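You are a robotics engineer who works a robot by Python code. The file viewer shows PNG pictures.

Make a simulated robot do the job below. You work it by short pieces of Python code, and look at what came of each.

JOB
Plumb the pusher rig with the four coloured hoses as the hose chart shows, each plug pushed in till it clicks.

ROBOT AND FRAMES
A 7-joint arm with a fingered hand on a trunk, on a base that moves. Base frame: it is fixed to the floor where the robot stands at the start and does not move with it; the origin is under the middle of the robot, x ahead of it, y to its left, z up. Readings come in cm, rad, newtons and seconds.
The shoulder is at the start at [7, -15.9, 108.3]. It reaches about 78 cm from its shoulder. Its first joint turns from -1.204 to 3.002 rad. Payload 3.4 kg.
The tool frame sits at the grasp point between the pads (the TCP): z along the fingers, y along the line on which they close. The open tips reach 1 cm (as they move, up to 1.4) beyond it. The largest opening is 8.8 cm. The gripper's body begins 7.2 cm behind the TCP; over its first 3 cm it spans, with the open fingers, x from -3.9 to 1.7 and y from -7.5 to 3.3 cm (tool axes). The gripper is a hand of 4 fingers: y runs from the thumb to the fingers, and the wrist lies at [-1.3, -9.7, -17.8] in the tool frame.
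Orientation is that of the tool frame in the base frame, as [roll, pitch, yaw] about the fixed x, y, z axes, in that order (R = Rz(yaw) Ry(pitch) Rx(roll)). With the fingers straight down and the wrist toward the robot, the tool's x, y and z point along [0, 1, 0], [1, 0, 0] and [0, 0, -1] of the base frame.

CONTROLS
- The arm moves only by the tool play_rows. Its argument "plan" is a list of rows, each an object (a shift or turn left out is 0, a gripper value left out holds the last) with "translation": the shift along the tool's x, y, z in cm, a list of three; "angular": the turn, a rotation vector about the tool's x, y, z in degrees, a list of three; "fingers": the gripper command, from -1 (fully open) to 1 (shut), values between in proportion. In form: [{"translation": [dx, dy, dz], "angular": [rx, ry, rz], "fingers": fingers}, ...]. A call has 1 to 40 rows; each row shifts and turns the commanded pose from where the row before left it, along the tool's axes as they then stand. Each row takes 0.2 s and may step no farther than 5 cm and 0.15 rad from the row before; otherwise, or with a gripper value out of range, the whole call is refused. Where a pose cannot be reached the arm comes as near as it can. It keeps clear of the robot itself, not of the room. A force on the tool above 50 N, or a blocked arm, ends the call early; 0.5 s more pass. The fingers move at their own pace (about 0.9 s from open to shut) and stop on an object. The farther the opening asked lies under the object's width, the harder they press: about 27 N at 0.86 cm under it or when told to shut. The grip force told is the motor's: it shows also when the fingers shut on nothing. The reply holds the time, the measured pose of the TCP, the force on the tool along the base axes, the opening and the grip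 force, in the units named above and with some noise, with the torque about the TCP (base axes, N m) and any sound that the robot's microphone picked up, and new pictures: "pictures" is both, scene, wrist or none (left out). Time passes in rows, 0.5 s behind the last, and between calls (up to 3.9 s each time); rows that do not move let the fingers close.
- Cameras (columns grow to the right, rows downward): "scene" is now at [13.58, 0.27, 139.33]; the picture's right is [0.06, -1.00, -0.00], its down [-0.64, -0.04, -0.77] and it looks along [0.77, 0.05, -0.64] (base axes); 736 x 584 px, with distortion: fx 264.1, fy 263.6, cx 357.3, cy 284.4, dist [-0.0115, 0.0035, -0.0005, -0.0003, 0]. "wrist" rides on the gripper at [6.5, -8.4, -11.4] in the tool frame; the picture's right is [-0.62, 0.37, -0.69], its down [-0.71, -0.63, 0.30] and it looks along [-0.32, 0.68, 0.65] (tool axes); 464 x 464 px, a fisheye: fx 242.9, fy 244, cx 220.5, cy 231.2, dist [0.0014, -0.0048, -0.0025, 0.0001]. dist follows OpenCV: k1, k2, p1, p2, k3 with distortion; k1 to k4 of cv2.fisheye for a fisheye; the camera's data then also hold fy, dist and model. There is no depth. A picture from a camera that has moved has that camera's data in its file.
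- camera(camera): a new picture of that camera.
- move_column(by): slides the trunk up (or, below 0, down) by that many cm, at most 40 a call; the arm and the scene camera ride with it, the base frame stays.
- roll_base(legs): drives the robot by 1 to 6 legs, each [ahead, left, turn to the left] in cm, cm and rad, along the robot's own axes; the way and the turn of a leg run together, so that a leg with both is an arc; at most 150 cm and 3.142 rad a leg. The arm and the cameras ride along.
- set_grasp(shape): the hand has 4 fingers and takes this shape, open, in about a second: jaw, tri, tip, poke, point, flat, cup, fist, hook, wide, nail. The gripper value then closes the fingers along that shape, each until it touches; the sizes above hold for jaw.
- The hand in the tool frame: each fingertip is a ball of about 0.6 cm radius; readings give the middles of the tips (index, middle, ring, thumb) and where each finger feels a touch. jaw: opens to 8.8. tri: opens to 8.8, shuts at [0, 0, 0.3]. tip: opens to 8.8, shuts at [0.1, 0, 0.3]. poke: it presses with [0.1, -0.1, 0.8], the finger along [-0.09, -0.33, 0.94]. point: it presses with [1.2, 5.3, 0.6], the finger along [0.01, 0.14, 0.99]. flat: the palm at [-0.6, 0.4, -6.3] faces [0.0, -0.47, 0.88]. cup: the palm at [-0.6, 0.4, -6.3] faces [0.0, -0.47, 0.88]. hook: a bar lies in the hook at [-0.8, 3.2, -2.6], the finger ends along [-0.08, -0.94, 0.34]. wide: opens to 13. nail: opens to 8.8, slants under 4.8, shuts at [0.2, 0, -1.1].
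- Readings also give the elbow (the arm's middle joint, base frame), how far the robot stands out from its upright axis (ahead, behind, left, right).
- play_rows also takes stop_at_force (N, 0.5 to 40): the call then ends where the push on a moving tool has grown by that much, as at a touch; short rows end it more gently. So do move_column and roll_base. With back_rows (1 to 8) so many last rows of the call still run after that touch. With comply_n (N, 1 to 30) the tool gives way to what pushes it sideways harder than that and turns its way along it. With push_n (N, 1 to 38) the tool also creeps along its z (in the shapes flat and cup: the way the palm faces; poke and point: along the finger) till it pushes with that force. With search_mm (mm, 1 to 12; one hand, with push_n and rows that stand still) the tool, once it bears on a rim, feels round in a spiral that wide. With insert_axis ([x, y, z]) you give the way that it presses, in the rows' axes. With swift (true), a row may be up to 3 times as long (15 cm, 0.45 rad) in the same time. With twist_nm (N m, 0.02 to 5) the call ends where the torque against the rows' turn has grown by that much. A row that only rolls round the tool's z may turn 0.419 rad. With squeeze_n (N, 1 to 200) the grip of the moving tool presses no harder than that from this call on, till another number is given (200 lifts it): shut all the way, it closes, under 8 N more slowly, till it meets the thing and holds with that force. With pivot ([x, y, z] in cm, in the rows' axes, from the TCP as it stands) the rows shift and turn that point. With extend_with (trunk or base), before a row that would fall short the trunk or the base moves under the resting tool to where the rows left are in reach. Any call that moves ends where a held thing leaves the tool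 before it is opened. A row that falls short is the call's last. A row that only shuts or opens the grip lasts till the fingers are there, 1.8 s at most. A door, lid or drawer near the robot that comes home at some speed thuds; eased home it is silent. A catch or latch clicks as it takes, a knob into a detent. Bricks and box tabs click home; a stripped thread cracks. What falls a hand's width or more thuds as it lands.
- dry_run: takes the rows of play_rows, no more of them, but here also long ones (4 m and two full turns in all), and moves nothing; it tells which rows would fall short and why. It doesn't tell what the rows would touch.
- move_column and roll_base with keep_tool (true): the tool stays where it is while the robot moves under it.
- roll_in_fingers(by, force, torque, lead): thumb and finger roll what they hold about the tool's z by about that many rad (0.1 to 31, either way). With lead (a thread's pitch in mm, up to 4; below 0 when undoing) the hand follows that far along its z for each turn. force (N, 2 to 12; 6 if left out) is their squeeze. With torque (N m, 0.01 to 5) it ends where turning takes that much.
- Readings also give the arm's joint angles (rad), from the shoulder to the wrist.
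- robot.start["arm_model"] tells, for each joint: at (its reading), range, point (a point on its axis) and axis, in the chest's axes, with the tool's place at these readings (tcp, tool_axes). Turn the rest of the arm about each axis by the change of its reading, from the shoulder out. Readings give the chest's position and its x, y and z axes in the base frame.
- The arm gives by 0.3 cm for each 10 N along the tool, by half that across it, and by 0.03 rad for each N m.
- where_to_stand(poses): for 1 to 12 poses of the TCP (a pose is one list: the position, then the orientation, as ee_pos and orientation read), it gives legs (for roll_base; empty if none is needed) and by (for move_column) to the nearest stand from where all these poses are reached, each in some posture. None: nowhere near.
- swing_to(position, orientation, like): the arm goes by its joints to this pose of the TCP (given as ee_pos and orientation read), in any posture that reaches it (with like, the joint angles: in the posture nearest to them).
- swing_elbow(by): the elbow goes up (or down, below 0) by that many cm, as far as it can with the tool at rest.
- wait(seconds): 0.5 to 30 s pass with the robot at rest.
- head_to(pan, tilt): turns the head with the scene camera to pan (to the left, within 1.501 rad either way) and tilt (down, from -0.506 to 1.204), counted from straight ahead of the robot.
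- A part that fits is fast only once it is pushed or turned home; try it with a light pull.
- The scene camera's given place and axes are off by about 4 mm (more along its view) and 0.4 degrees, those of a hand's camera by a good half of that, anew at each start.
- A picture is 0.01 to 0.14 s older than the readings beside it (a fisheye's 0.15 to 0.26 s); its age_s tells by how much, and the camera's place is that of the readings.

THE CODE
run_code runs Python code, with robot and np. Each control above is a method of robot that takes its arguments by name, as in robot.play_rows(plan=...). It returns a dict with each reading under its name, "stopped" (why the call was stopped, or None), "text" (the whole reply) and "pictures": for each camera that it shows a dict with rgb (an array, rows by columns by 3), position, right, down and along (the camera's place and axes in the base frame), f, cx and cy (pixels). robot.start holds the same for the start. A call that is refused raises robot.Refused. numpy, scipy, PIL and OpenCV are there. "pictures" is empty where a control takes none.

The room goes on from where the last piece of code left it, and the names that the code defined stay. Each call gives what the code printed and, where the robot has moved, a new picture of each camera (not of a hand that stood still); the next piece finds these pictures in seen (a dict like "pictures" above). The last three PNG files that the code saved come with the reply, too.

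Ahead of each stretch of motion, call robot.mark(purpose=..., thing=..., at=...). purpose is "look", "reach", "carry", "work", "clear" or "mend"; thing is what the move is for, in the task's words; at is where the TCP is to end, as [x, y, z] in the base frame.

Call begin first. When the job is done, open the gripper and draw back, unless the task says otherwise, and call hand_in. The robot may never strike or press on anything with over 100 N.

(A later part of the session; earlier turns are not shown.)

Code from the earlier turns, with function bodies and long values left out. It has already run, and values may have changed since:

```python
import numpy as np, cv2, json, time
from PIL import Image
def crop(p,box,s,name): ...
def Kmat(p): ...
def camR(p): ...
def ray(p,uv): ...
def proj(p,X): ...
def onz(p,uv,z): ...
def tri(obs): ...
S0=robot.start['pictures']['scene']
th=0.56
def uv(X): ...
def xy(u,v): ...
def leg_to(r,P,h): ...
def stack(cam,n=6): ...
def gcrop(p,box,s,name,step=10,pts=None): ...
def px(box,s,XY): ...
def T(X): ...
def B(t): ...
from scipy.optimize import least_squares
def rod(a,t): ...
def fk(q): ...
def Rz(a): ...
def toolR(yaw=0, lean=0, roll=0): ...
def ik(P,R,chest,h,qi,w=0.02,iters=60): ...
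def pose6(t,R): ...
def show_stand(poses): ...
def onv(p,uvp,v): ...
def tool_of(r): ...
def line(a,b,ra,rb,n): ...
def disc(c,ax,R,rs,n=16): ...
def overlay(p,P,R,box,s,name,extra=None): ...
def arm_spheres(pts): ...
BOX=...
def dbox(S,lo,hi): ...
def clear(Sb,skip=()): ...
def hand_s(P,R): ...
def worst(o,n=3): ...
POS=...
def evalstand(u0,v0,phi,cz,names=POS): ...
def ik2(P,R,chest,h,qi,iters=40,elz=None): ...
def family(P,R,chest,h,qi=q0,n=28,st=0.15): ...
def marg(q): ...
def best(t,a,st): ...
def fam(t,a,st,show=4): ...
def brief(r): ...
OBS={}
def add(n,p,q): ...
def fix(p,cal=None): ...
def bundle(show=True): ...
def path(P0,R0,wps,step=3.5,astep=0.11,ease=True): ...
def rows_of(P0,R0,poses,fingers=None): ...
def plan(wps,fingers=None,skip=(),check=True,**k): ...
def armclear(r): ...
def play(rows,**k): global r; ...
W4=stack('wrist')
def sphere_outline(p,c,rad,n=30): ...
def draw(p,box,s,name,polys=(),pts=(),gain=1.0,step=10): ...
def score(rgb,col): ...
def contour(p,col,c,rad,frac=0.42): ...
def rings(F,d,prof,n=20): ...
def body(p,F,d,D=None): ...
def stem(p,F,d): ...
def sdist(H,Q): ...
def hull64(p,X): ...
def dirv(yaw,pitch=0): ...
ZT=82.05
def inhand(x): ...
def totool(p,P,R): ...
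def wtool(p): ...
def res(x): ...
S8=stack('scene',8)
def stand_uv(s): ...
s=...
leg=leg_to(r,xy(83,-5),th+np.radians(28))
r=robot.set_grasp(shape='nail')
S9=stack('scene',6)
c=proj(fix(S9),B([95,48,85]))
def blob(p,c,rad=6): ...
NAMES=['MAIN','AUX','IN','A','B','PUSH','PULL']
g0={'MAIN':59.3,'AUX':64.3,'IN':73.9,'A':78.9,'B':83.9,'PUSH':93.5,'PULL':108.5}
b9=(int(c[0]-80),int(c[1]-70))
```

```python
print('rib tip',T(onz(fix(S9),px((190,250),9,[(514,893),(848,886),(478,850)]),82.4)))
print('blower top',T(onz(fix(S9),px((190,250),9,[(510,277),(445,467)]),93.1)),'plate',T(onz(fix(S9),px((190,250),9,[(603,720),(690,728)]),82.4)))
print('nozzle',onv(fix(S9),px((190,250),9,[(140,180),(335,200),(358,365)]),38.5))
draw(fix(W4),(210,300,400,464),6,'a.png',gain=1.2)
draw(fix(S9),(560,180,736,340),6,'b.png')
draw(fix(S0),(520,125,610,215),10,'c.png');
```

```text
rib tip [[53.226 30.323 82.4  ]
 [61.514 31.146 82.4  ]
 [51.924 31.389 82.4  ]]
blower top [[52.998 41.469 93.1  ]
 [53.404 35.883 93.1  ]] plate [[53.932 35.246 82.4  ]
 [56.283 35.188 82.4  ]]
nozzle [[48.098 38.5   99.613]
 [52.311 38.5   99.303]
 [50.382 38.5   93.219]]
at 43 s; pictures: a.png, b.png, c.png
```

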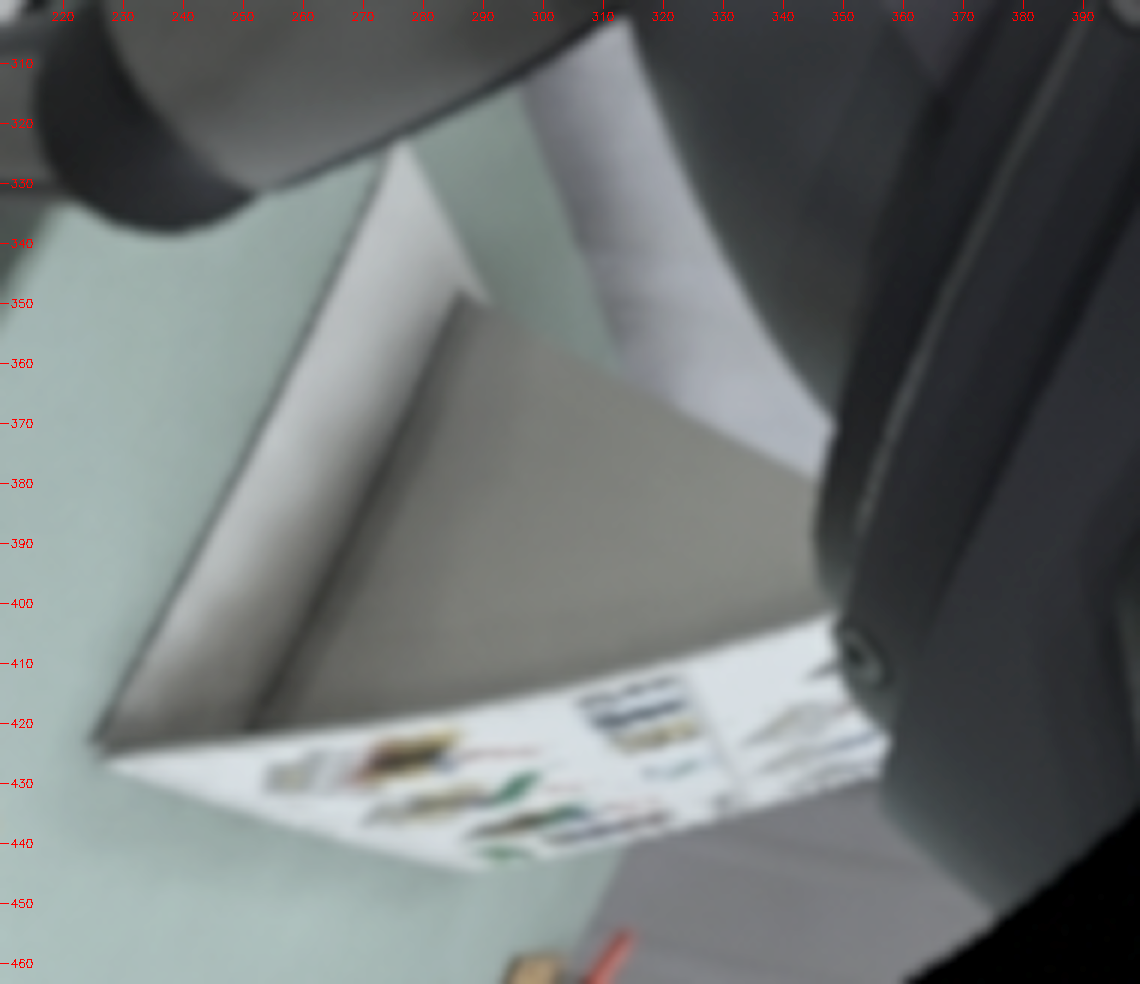

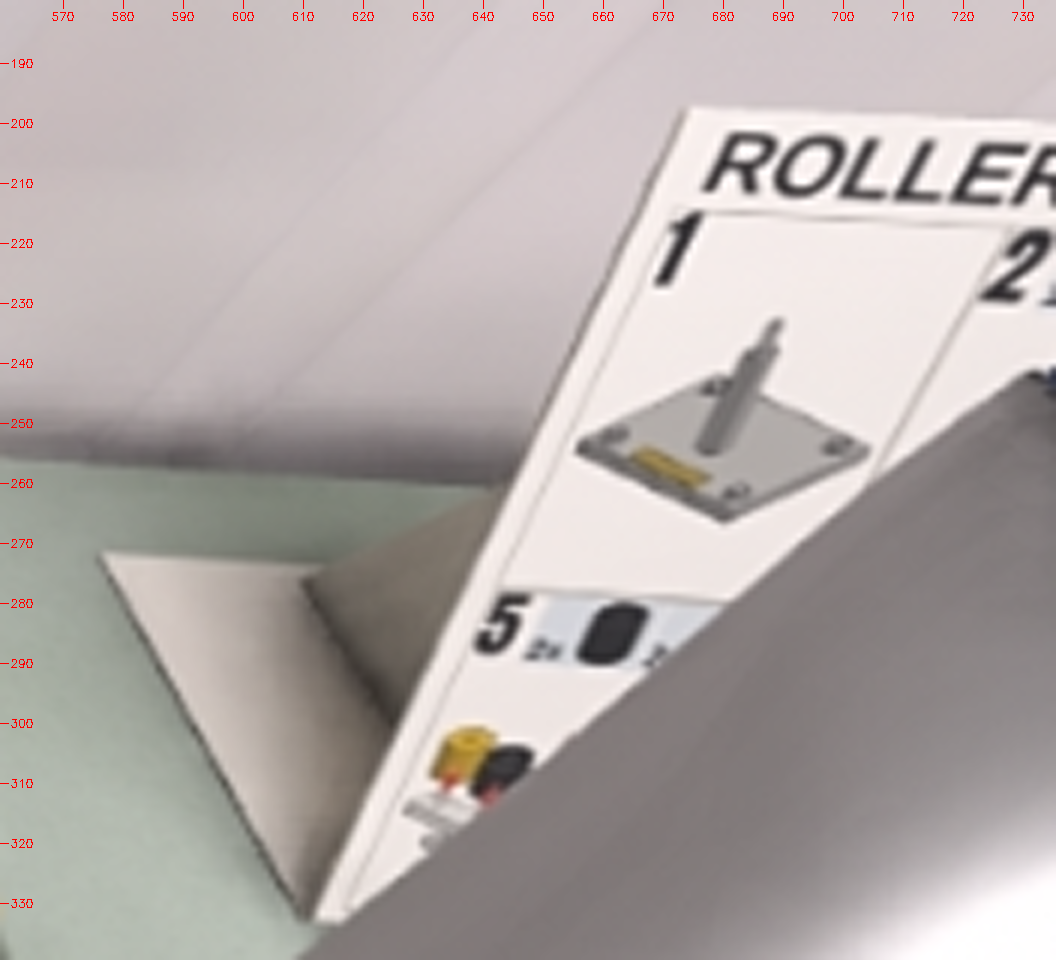

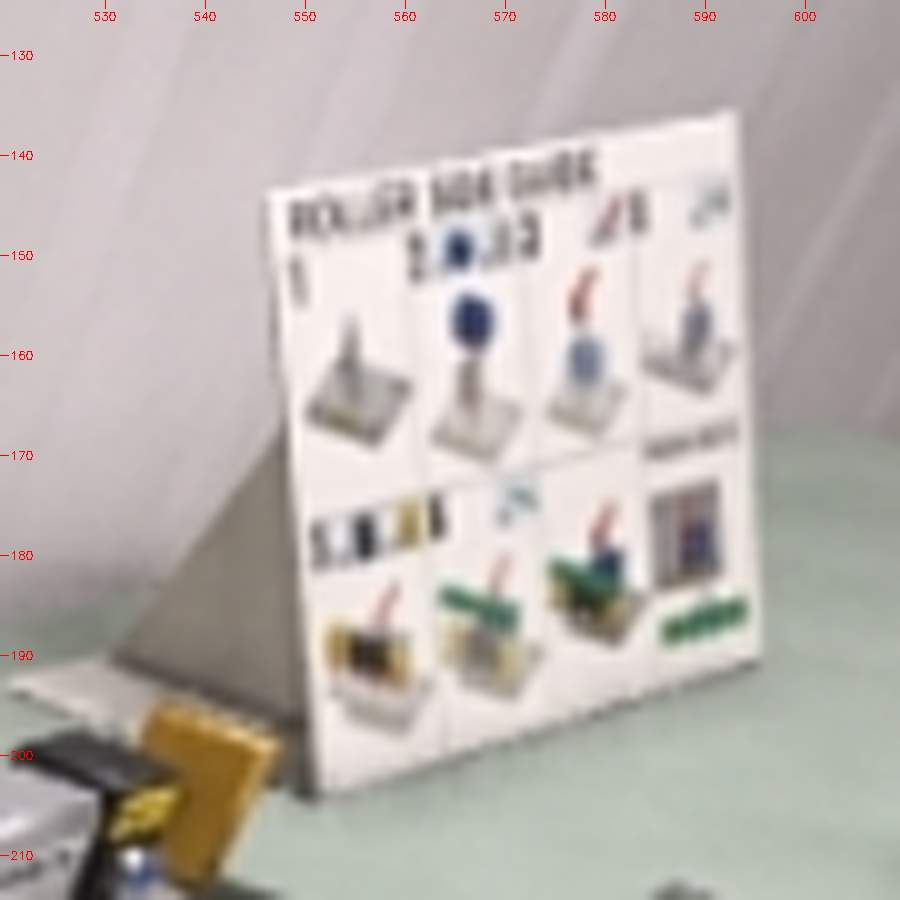

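```python
BOX['blower']=((47.3,35.8,ZT),(53.4,41.6,93.2)); BOX['nozzle']=((48,37.5,93),(52.5,39.5,99.7)); BOX['cyl']=((91,35.2,ZT),(111.2,41.4,90.7))
BOX['reg']=((56.8,35.7,ZT),(66.9,41.5,93.2)); BOX['valve']=((71.4,35.5,ZT),(86.6,41.4,93.2)); BOX['table']=((0,0,78),(120.5,67,ZT))
_clear=clear
RIB=np.array([[12.5,82.2],[30.5,82.2],[23.6,102.2]])
def clear(Sb,skip=()):
    o=_clear(Sb,skip); S=T(Sb[:,:3]); d2=np.maximum(sdist(RIB,S[:,1:]),0); d=np.hypot(d2,np.maximum(np.abs(S[:,0]-53.1)-0.2,0))-Sb[:,3]
    o['rib']=(d.min(),int(d.argmin())); return o
def plan(wps,fingers=None,skip=(),**k):
    global OKP,POSES
    P0,R0=tool_of(r); POSES=path(P0,R0,[(B(t),toolR(*a) if len(np.shape(a))==1 else a) for t,a in wps],**k)
    rows=rows_of(P0,R0,POSES,fingers)
    cl=[(worst(clear(hand_s(p,R),skip),1)[0],i) for i,(p,R) in enumerate(POSES)]
    txt=robot.dry_run(plan=rows[:40])['text'].split('fingertips')[0].strip(); OKP=txt.startswith('every row') and len(rows)<=40
    print(len(rows),'rows; min hand clearance',min(cl,key=lambda c:c[0][1]),txt)
    return rows
rows=plan([([98,52,112],(70,8,8)),([100.8,58.3,90.5],(113,0,0))],fingers=0.33,step=4.0,astep=0.125)
if OKP:
    play(rows); print(armclear(r))
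    W10=stack('wrist',4); S10=stack('scene',4); W10['tool']=S10['tool']=tool_of(r)
    draw(fix(W10),(110,190,290,370),6,'a.png',gain=1.2)
    c=proj(fix(S10),r['ee_pos']); draw(fix(S10),(c[0]-40,c[1]-50,c[0]+60,c[1]+50),10,'b.png')
```

```text
16 rows; min hand clearance (('wall', 3.0, 0), 15) every row is in reach
t 46.5 stop None | TCP [100.8   58.51  90.63] F(u,v,z) [-0.2  0.7  0.6] M [-0.01  0.04 -0.01] open 2.98 grip 0.0
  q [1.759, 1.0, 1.044, 0.529, -0.613, -1.747, -1.977] elbow [105.  34. 110.] base [83.  -4.9] 27.7 chest z 108.35
   fingertips: [[0.18, 2.07, -1.13], [-0.79, -0.27, -4.06], [-2.04, -0.58, -4.71], [0.11, -2.1, -1.09]]
   joints allow a turn about the tool's z of: [4.538, 0.0]
[('wall', 3.1, 15), ('cyl', 14.7, 6)]
at 46 s; pictures: scene, wrist, a.png, b.png
```

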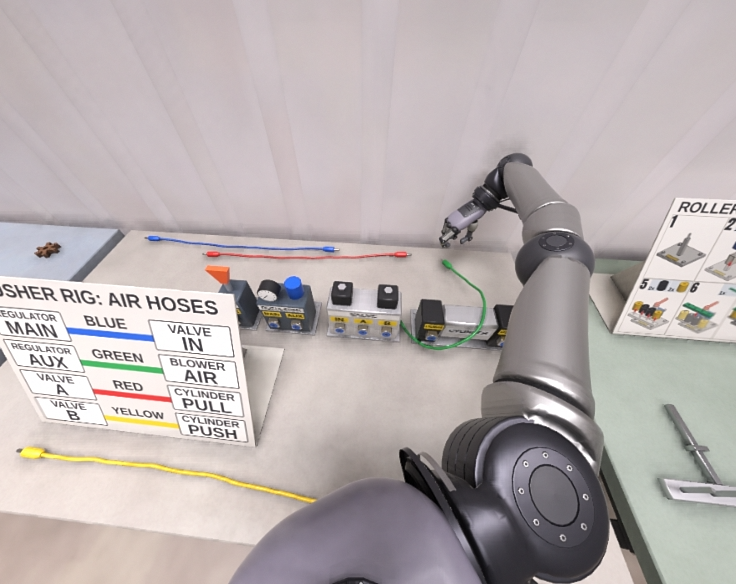

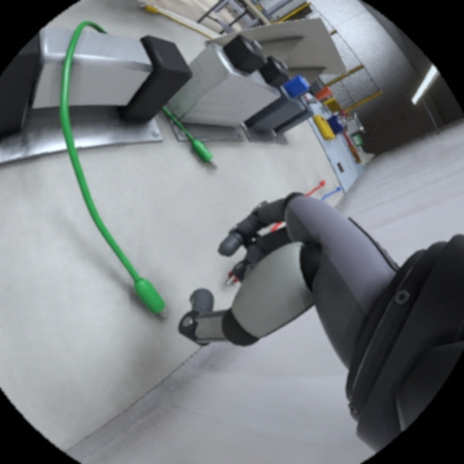

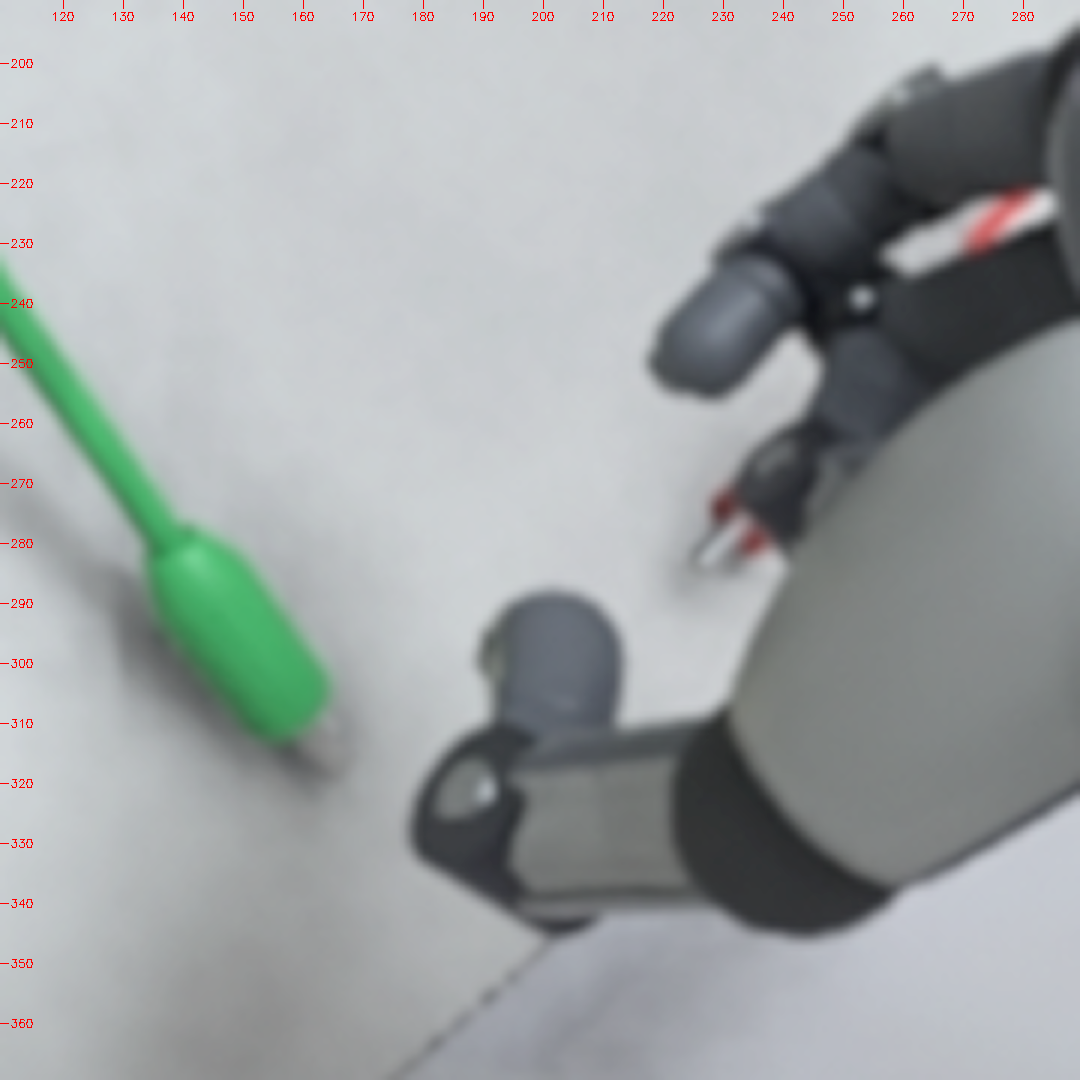

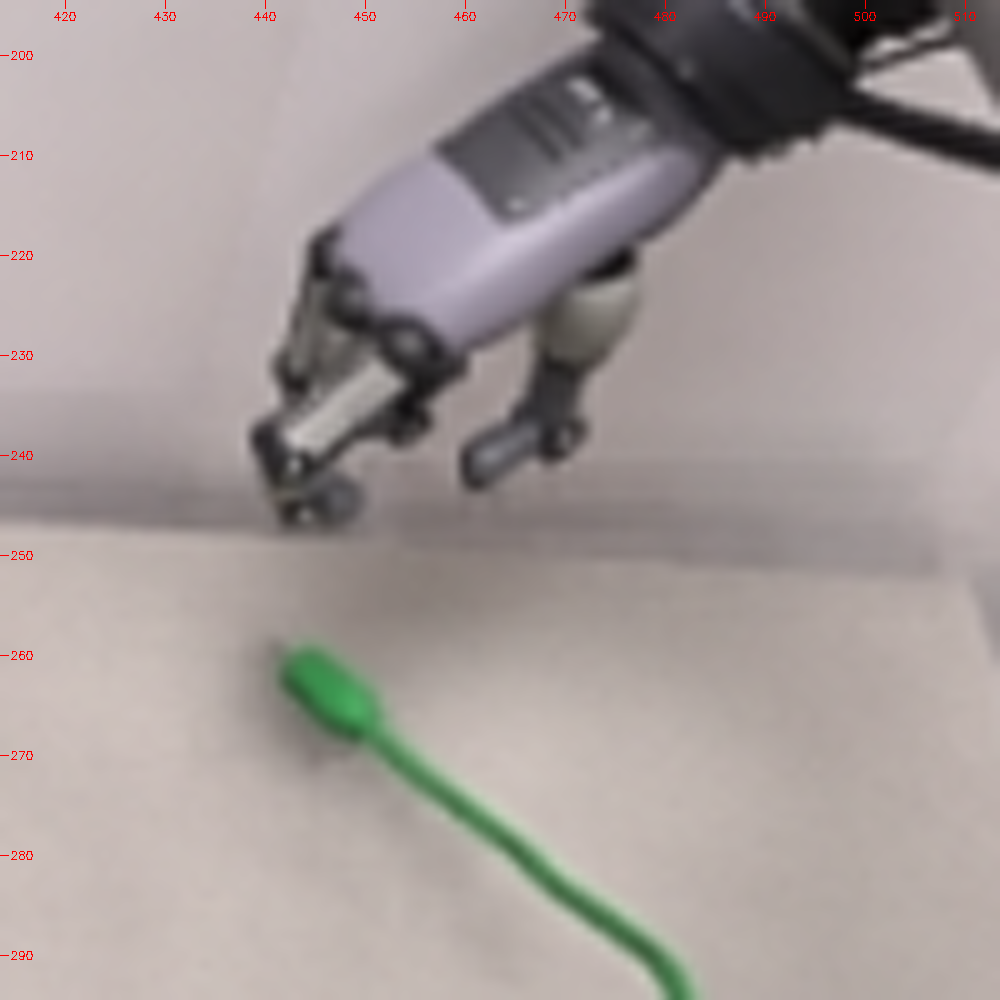

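```python
def fitplug(views,col,x0,fixz=None,fixpitch=None,frac=0.55,gate=3.0,extra=None):
    x=np.array(x0,float)
    for it in range(3):
        Q=[]
        for p in views:
            H=body(p,B(x[:3]),dirv(x[3],x[4])); q=contour(p,col,H.mean(0),np.ptp(H,axis=0).max()*0.8+4,frac); g=gate*(2.5 if it==0 else 1)*(1 if p['model']=='fisheye' else 0.45)
            Q.append(q[np.abs(sdist(H,q))<g])
        def res(x):
            o=[sdist(body(p,B(x[:3]),dirv(x[3],x[4])),q)-x[5+i] for i,(p,q) in enumerate(zip(views,Q))]+[x[5:]*3]
            if fixz is not None: o.append([(x[2]-fixz)*30])
            if fixpitch is not None: o.append([(x[4]-fixpitch)*2])
            if extra: o.append(extra(x))
            return np.concatenate(o)
        s=least_squares(res,np.r_[x[:5],np.zeros(len(views))],loss='cauchy' ,f_scale=0.6); x=s.x
    return x,Q
def showplug(views,x,Q=None,name='a.png',n=500):
    F,d=B(x[:3]),dirv(x[3],x[4]); ims=[]
    for i,p in enumerate(views):
        H=body(p,F,d); c=proj(p,F-d*0.8); h=int(np.ptp(H,axis=0).max()*0.9+6); s=n/(2*h)
        im=draw(p,(c[0]-h,c[1]-h,c[0]+h,c[1]+h),s,None,[H,stem(p,F,d)],Q[i] if Q else (),1.1); ims.append(cv2.resize(im,(n,n)))
    Image.fromarray(np.hstack(ims)).save(name)
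views=[fix(W10),fix(S9),fix(S8)]
x,Q=fitplug(views,'green',[100.3,60,83,113,-18]); print(x); showplug(views,x,Q)
print('centre',T(B(x[:3])-1.3*dirv(x[3],x[4])))
x2,Q2=fitplug([fix(W10)],'green',[*T(onz(fix(W10),(209,160),82.8)),110,0],fixz=82.8,fixpitch=0); print('tail',x2); showplug([fix(W10)],x2,Q2,'b.png')
draw(fix(W10),(180,0,380,150),6,'c.png',gain=1.2)
r=robot.set_grasp(shape='tip'); brief(r)
```

```text
[100.679  60.108  82.513 108.517 -16.544   0.032   0.082   0.052]
centre [101.075  58.926  82.883]
tail [ 84.641  47.28   82.801 111.212  -0.052  -0.107]
t 47.4 stop None | TCP [100.76  58.55  90.62] F(u,v,z) [ 0.5 -0.2  0.6] M [ 0.    0.   -0.01] open 8.23 grip 0.0
  q [1.759, 0.998, 1.044, 0.529, -0.614, -1.747, -1.976] elbow [105.  34. 110.] base [83.  -4.9] 27.7 chest z 108.35
   fingertips: [[0.02, 4.84, 0.15], [-0.79, -0.27, -4.06], [-2.04, -0.58, -4.71], [0.1, -4.95, 0.22]]
at 47 s; pictures: scene, wrist, a.png, b.png, c.png
```

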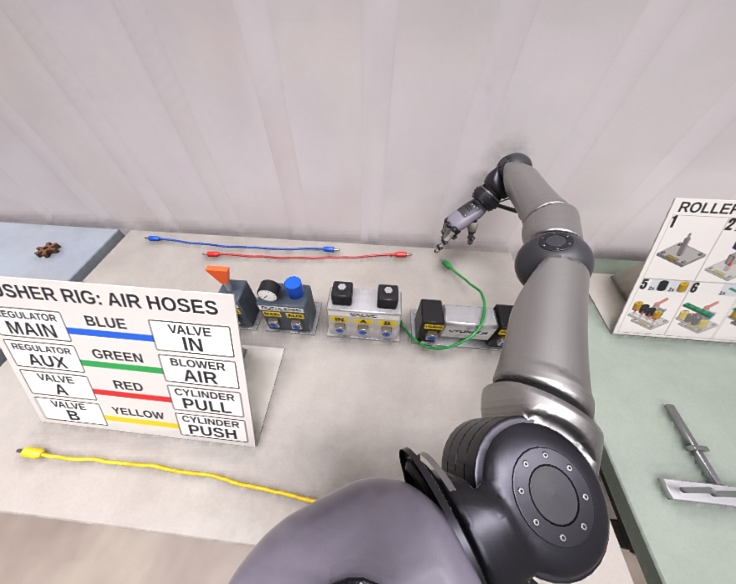

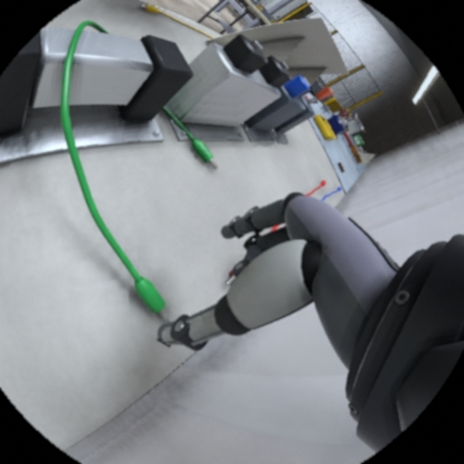

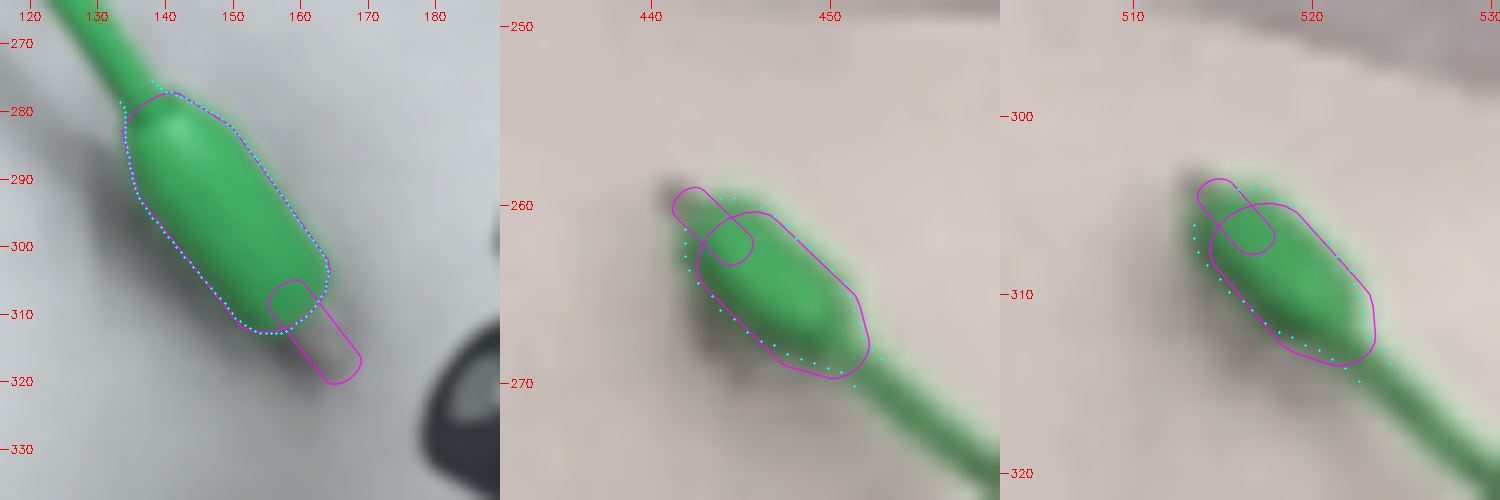

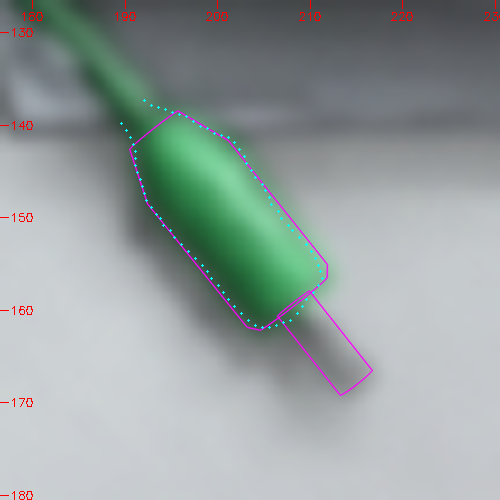

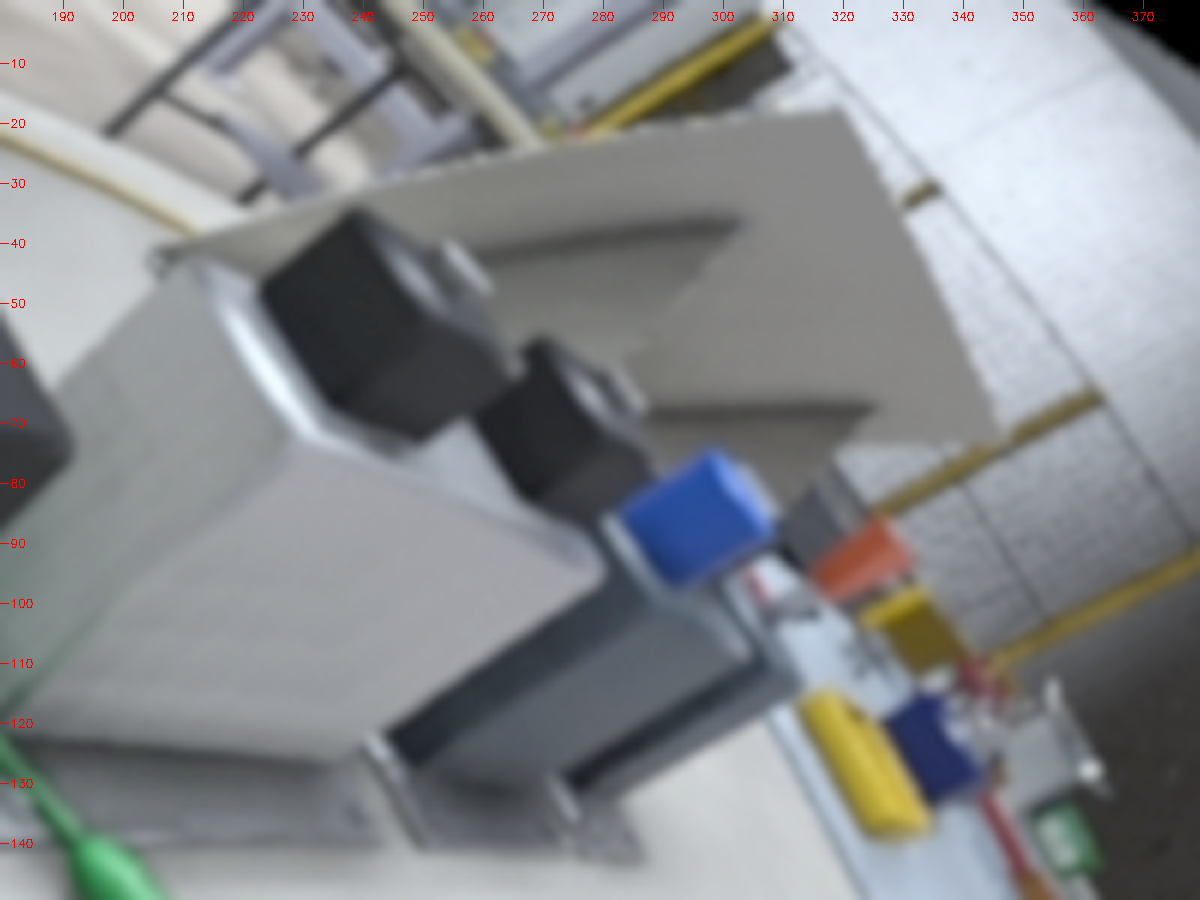

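```python
x,Q=fitplug(views[:1],'green',x,fixz=82.8); print(x)
cen=T(B(x[:3])-1.35*dirv(x[3],x[4])); print(cen)
ang=(x[3],0,2)
rows=plan([([cen[0],cen[1],83.5],ang)],fingers=0.3,skip=('table',),step=2.0)
if OKP:
    play(rows)
    W11=stack('wrist',4); W11['tool']=tool_of(r); S11=stack('scene',4); S11['tool']=tool_of(r)
    views=[fix(W11),fix(W10)]
    x,Q=fitplug(views,'green',x[:5]); print(x); showplug(views+[fix(S11)],x,Q+[[]])
    P,R=tool_of(r); print('centre in tool',R.T@(B(x[:3])-1.35*dirv(x[3],x[4])-P), 'axis',R.T@dirv(x[3],x[4])); print(T(np.array(r['fingertips'])@R.T+P))
```

```text
[100.834  60.043  82.8   108.941 -17.43   -0.134]
[101.252  58.825  83.205]
5 rows; min hand clearance (('wall', 2.7, 0), 0) every row is in reach
t 49.0 stop None | TCP [101.2   58.56  83.32] F(u,v,z) [0.3 0.1 0. ] M [ 0.02 -0.   -0.03] open 2.67 grip 0.1
  q [1.484, 0.904, 1.082, 0.284, -0.454, -1.71, -2.096] elbow [103.  35. 105.] base [83.  -4.9] 27.7 chest z 108.35
   fingertips: [[0.07, 1.95, 0.27], [-0.79, -0.27, -4.06], [-2.04, -0.58, -4.71], [-0.01, -1.87, 0.16]]
   joints allow a turn about the tool's z of: [4.363, 0.0]
[100.941  59.946  82.945 111.492 -22.919  -0.564  -0.077]
centre in tool [-0.158 -0.253 -0.16 ] axis [-0.919  0.027  0.394]
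[[ 99.373  57.856  83.121]
 [101.347  59.424  87.371]
 [101.258  60.713  88.014]
 [102.961  59.172  83.092]]
at 49 s; pictures: scene, wrist, a.png
```

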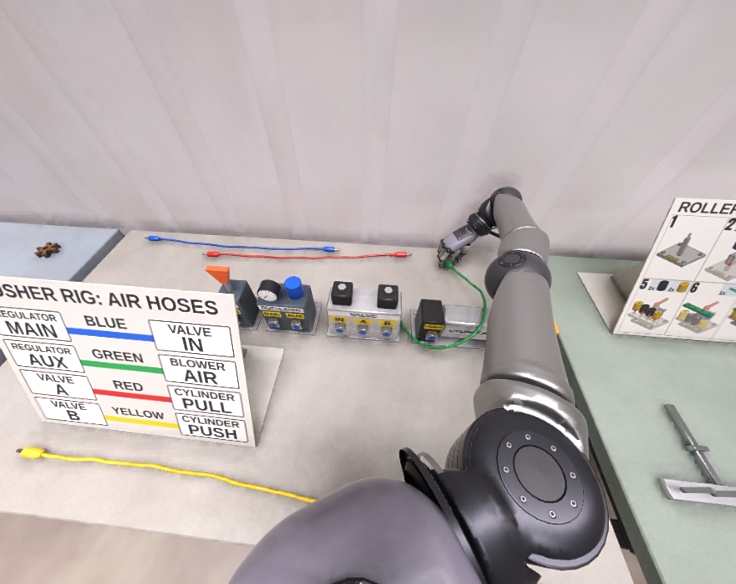

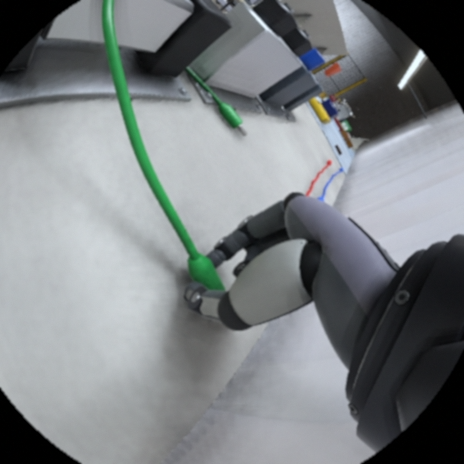

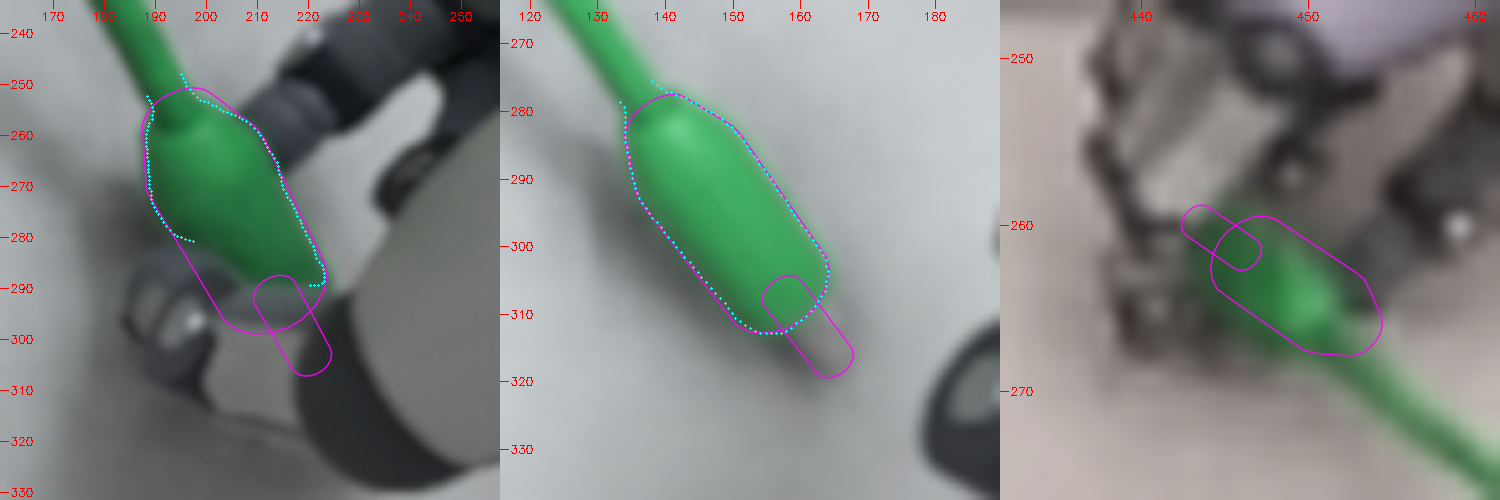

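```python
P,R=tool_of(r)
play([{'translation':[-0.1,-0.05,0.3],'fingers':0.3},{'fingers':1.0},{'fingers':1.0}],squeeze_n=15)
W12=stack('wrist',3); W12['tool']=tool_of(r)
r=robot.wait(seconds=1.0); brief(r)
W12b=stack('wrist',3)
Image.fromarray(np.hstack([draw(p,(170,225,260,325),7,None,gain=1.3) for p in (W12,W12b)])).save('a.png')
```

```text
t 51.4 stop None | TCP [101.35  58.68  83.03] F(u,v,z) [ 0.3 -0.2  0.2] M [-0.01  0.01 -0.03] open 0.62 grip 14.9
  q [1.48, 0.906, 1.082, 0.291, -0.454, -1.705, -2.098] elbow [103.  35. 105.] base [83.  -4.9] 27.7 chest z 108.35
   mean force: [-0.35, 0.2, 0.03]
   fingertips: [[0.22, 0.1, 0.09], [-0.76, -0.31, -4.68], [-2.09, -0.61, -5.32], [0.0, -0.57, 0.06]]
   touch: [[0.23, 0.73, -1.37], -, -, [0.07, -0.77, -1.6]]
   joints allow a turn about the tool's z of: [4.363, 0.0]
t 52.4 stop None | TCP [101.35  58.69  83.03] F(u,v,z) [-0.1 -0.4 -0.5] M [-0.01 -0.02  0.01] open 0.32 grip 15.3
  q [1.48, 0.906, 1.082, 0.291, -0.454, -1.705, -2.098] elbow [103.  35. 105.] base [83.  -4.9] 27.7 chest z 108.35
   mean force: [0.18, -0.14, -0.07]
   fingertips: [[0.21, 0.2, 0.2], [-0.72, -0.24, -4.92], [-2.09, -0.34, -5.49], [0.02, -0.56, 0.15]]
   touch: [[0.13, 0.61, -1.33], -, -, [0.06, -0.83, -1.43]]
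at 52 s; pictures: scene, wrist, a.png
```

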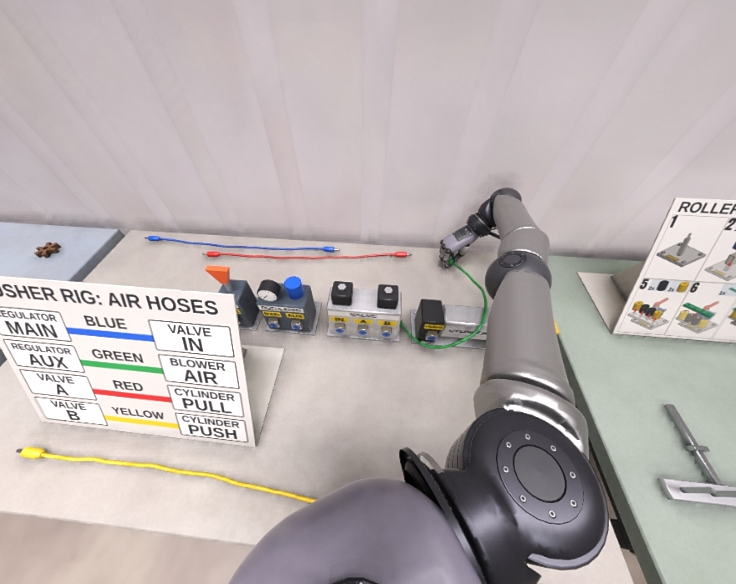

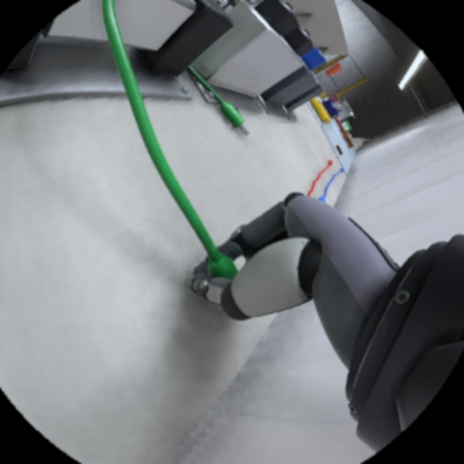

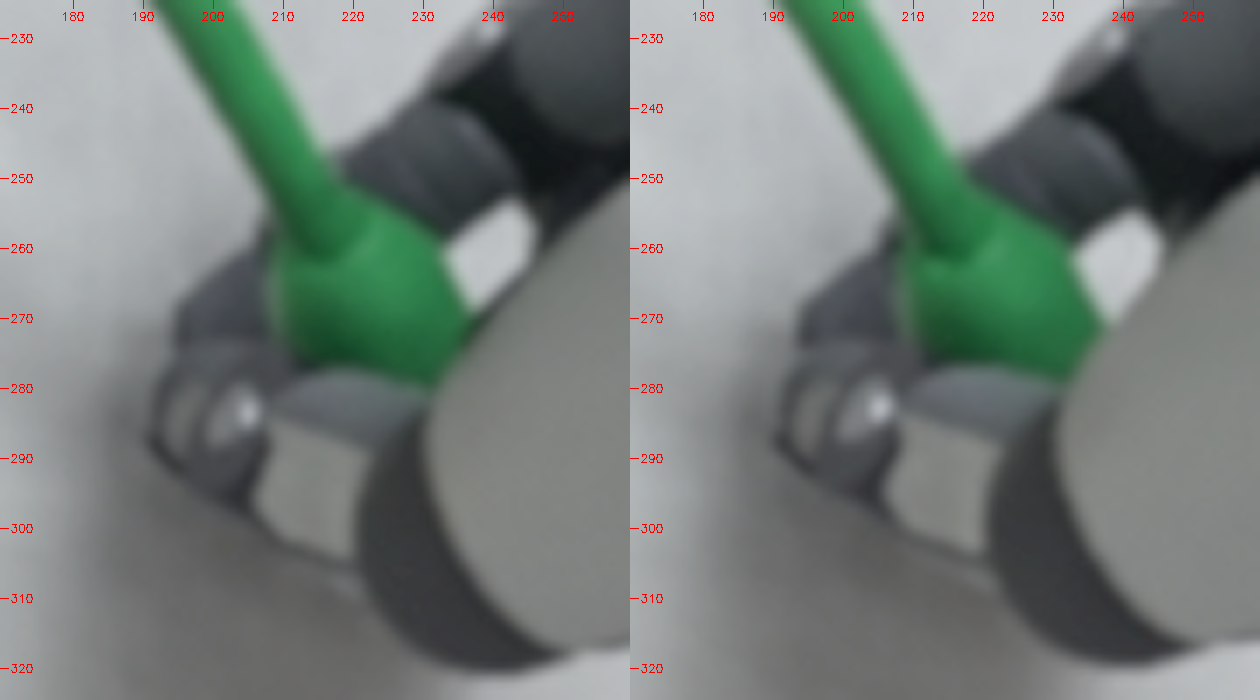

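```python
robot.mark(purpose="carry",thing="green hose",at=B([50.3,32.8,86.8]).round(1).tolist())
rows=plan([([101.3,57,90],(108,0,2)),([100,46,110],(92,10,10))],skip=('table',),step=3.0)
if OKP:
    play(rows); print(armclear(r))
    def grab(n=4):
        w=stack('wrist',n); s=stack('scene',n); w['tool']=s['tool']=tool_of(r); return w,s
    W13,S13=grab()
    c=proj(fix(S13),r['ee_pos']); draw(fix(S13),(c[0]-35,c[1]-40,c[0]+45,c[1]+40),12,'b.png',gain=1.3)
    draw(W13,(170,215,270,325),9,'a.png',gain=1.3)
```

```text
12 rows; min hand clearance (('wall', 3.3, 0), 0) every row is in reach
t 55.4 stop None | TCP [100.09  46.05 109.92] F(u,v,z) [ 0.5 -0.3  0.1] M [ 0.01  0.   -0.02] open 0.12 grip 14.6
  q [2.4, 1.676, 1.403, 1.595, -0.951, -1.682, -0.984] elbow [119.  22. 108.] base [83.  -4.9] 27.7 chest z 108.4
   fingertips: [[0.24, 0.31, 0.34], [-0.72, -0.24, -4.92], [-2.09, -0.34, -5.49], [0.1, -0.34, 0.14]]
   touch: [[0.24, 0.64, -1.62], [-0.77, 0.31, -2.59], -, [0.19, -0.81, -1.6]]
   joints allow a turn about the tool's z of: [2.269, -0.698]
[('chart2', 8.6, 9), ('pusher', 17.1, 6)]
at 55 s; pictures: scene, wrist, b.png, a.png
```

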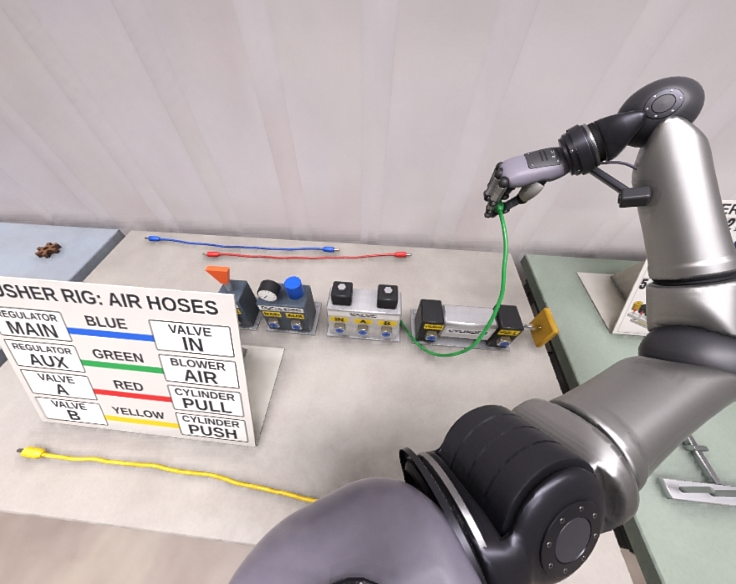

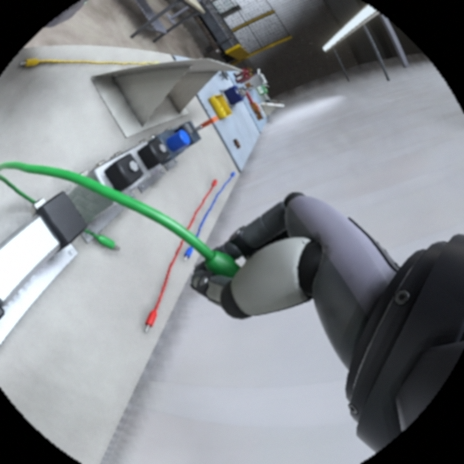

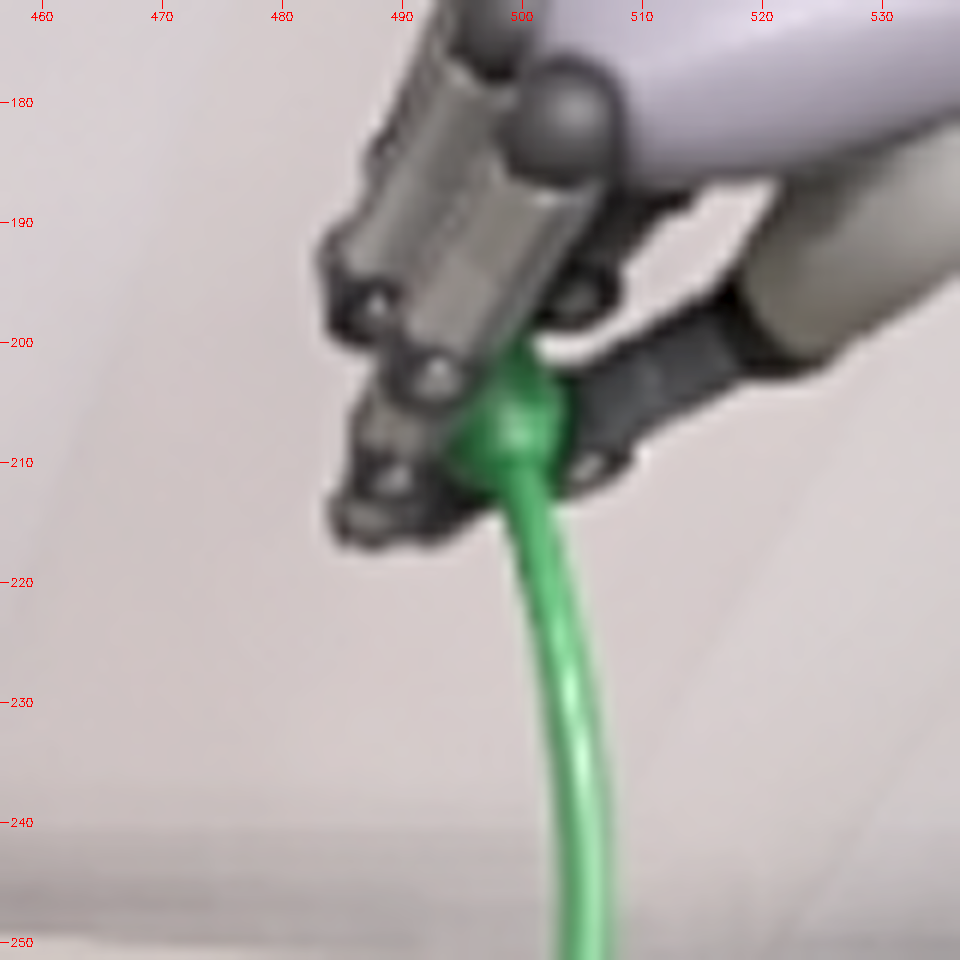

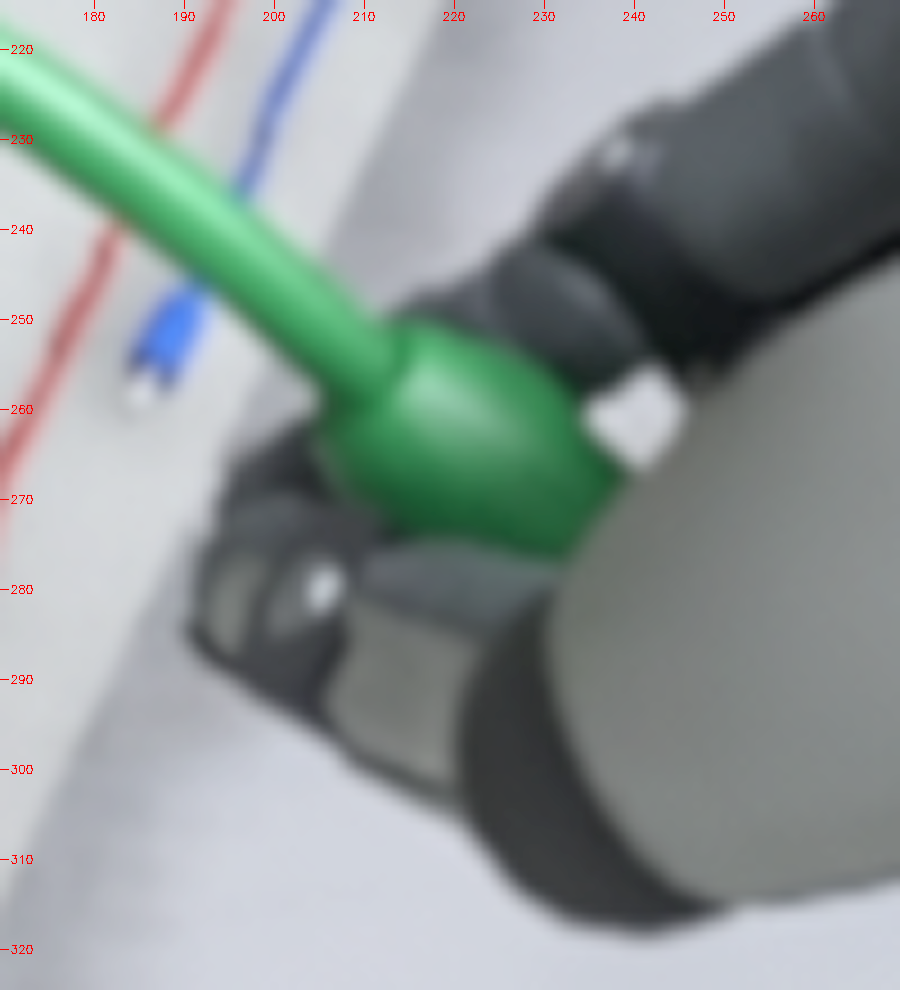

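```python
r=robot.move_column(by=10); brief(r)
leg=leg_to(r,xy(75,-27),th+np.radians(22)); print(leg)
r=robot.roll_base(legs=[leg]); brief(r)
W14,S14=grab()
c=proj(fix(S14),r['ee_pos']); draw(fix(S14),(c[0]-35,c[1]-40,c[0]+45,c[1]+40),12,'b.png',gain=1.3)
draw(W14,(170,215,270,325),9,'a.png',gain=1.3);
```

```text
t 57.2 stop None | TCP [100.02  46.05 119.62] F(u,v,z) [-0.2  0.1 -1.1] M [ 0.03 -0.03  0.  ] open 0.11 grip 15.7
  q [2.375, 1.679, 1.422, 1.599, -0.949, -1.676, -0.988] elbow [119.  22. 118.] base [83.  -4.9] 27.7 chest z 118.65
   fingertips: [[0.24, 0.31, 0.34], [-0.72, -0.24, -4.92], [-2.09, -0.34, -5.49], [0.1, -0.34, 0.14]]
   touch: [[0.27, 0.69, -1.66], [-0.8, 0.19, -2.55], -, [0.21, -0.83, -1.62]]
[-16.685916913472045, 16.591137351369518, -0.1000275645612475]
t 59.6 stop None | TCP [ 97.2   21.83 119.99] F(u,v,z) [-0.5  0.2  0. ] M [0.02 0.01 0.02] open 0.07 grip 14.7
  q [2.375, 1.679, 1.424, 1.599, -0.949, -1.677, -0.986] elbow [113.  -4. 118.] base [ 75.6 -27. ] 21.5 chest z 118.55
   fingertips: [[0.24, 0.31, 0.34], [-0.72, -0.18, -5.01], [-2.09, -0.34, -5.49], [0.1, -0.34, 0.14]]
   touch: [[0.3, 0.73, -1.58], [-0.82, 0.24, -2.55], -, [0.12, -0.78, -1.63]]
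at 61 s; pictures: scene, wrist, b.png, a.png
```

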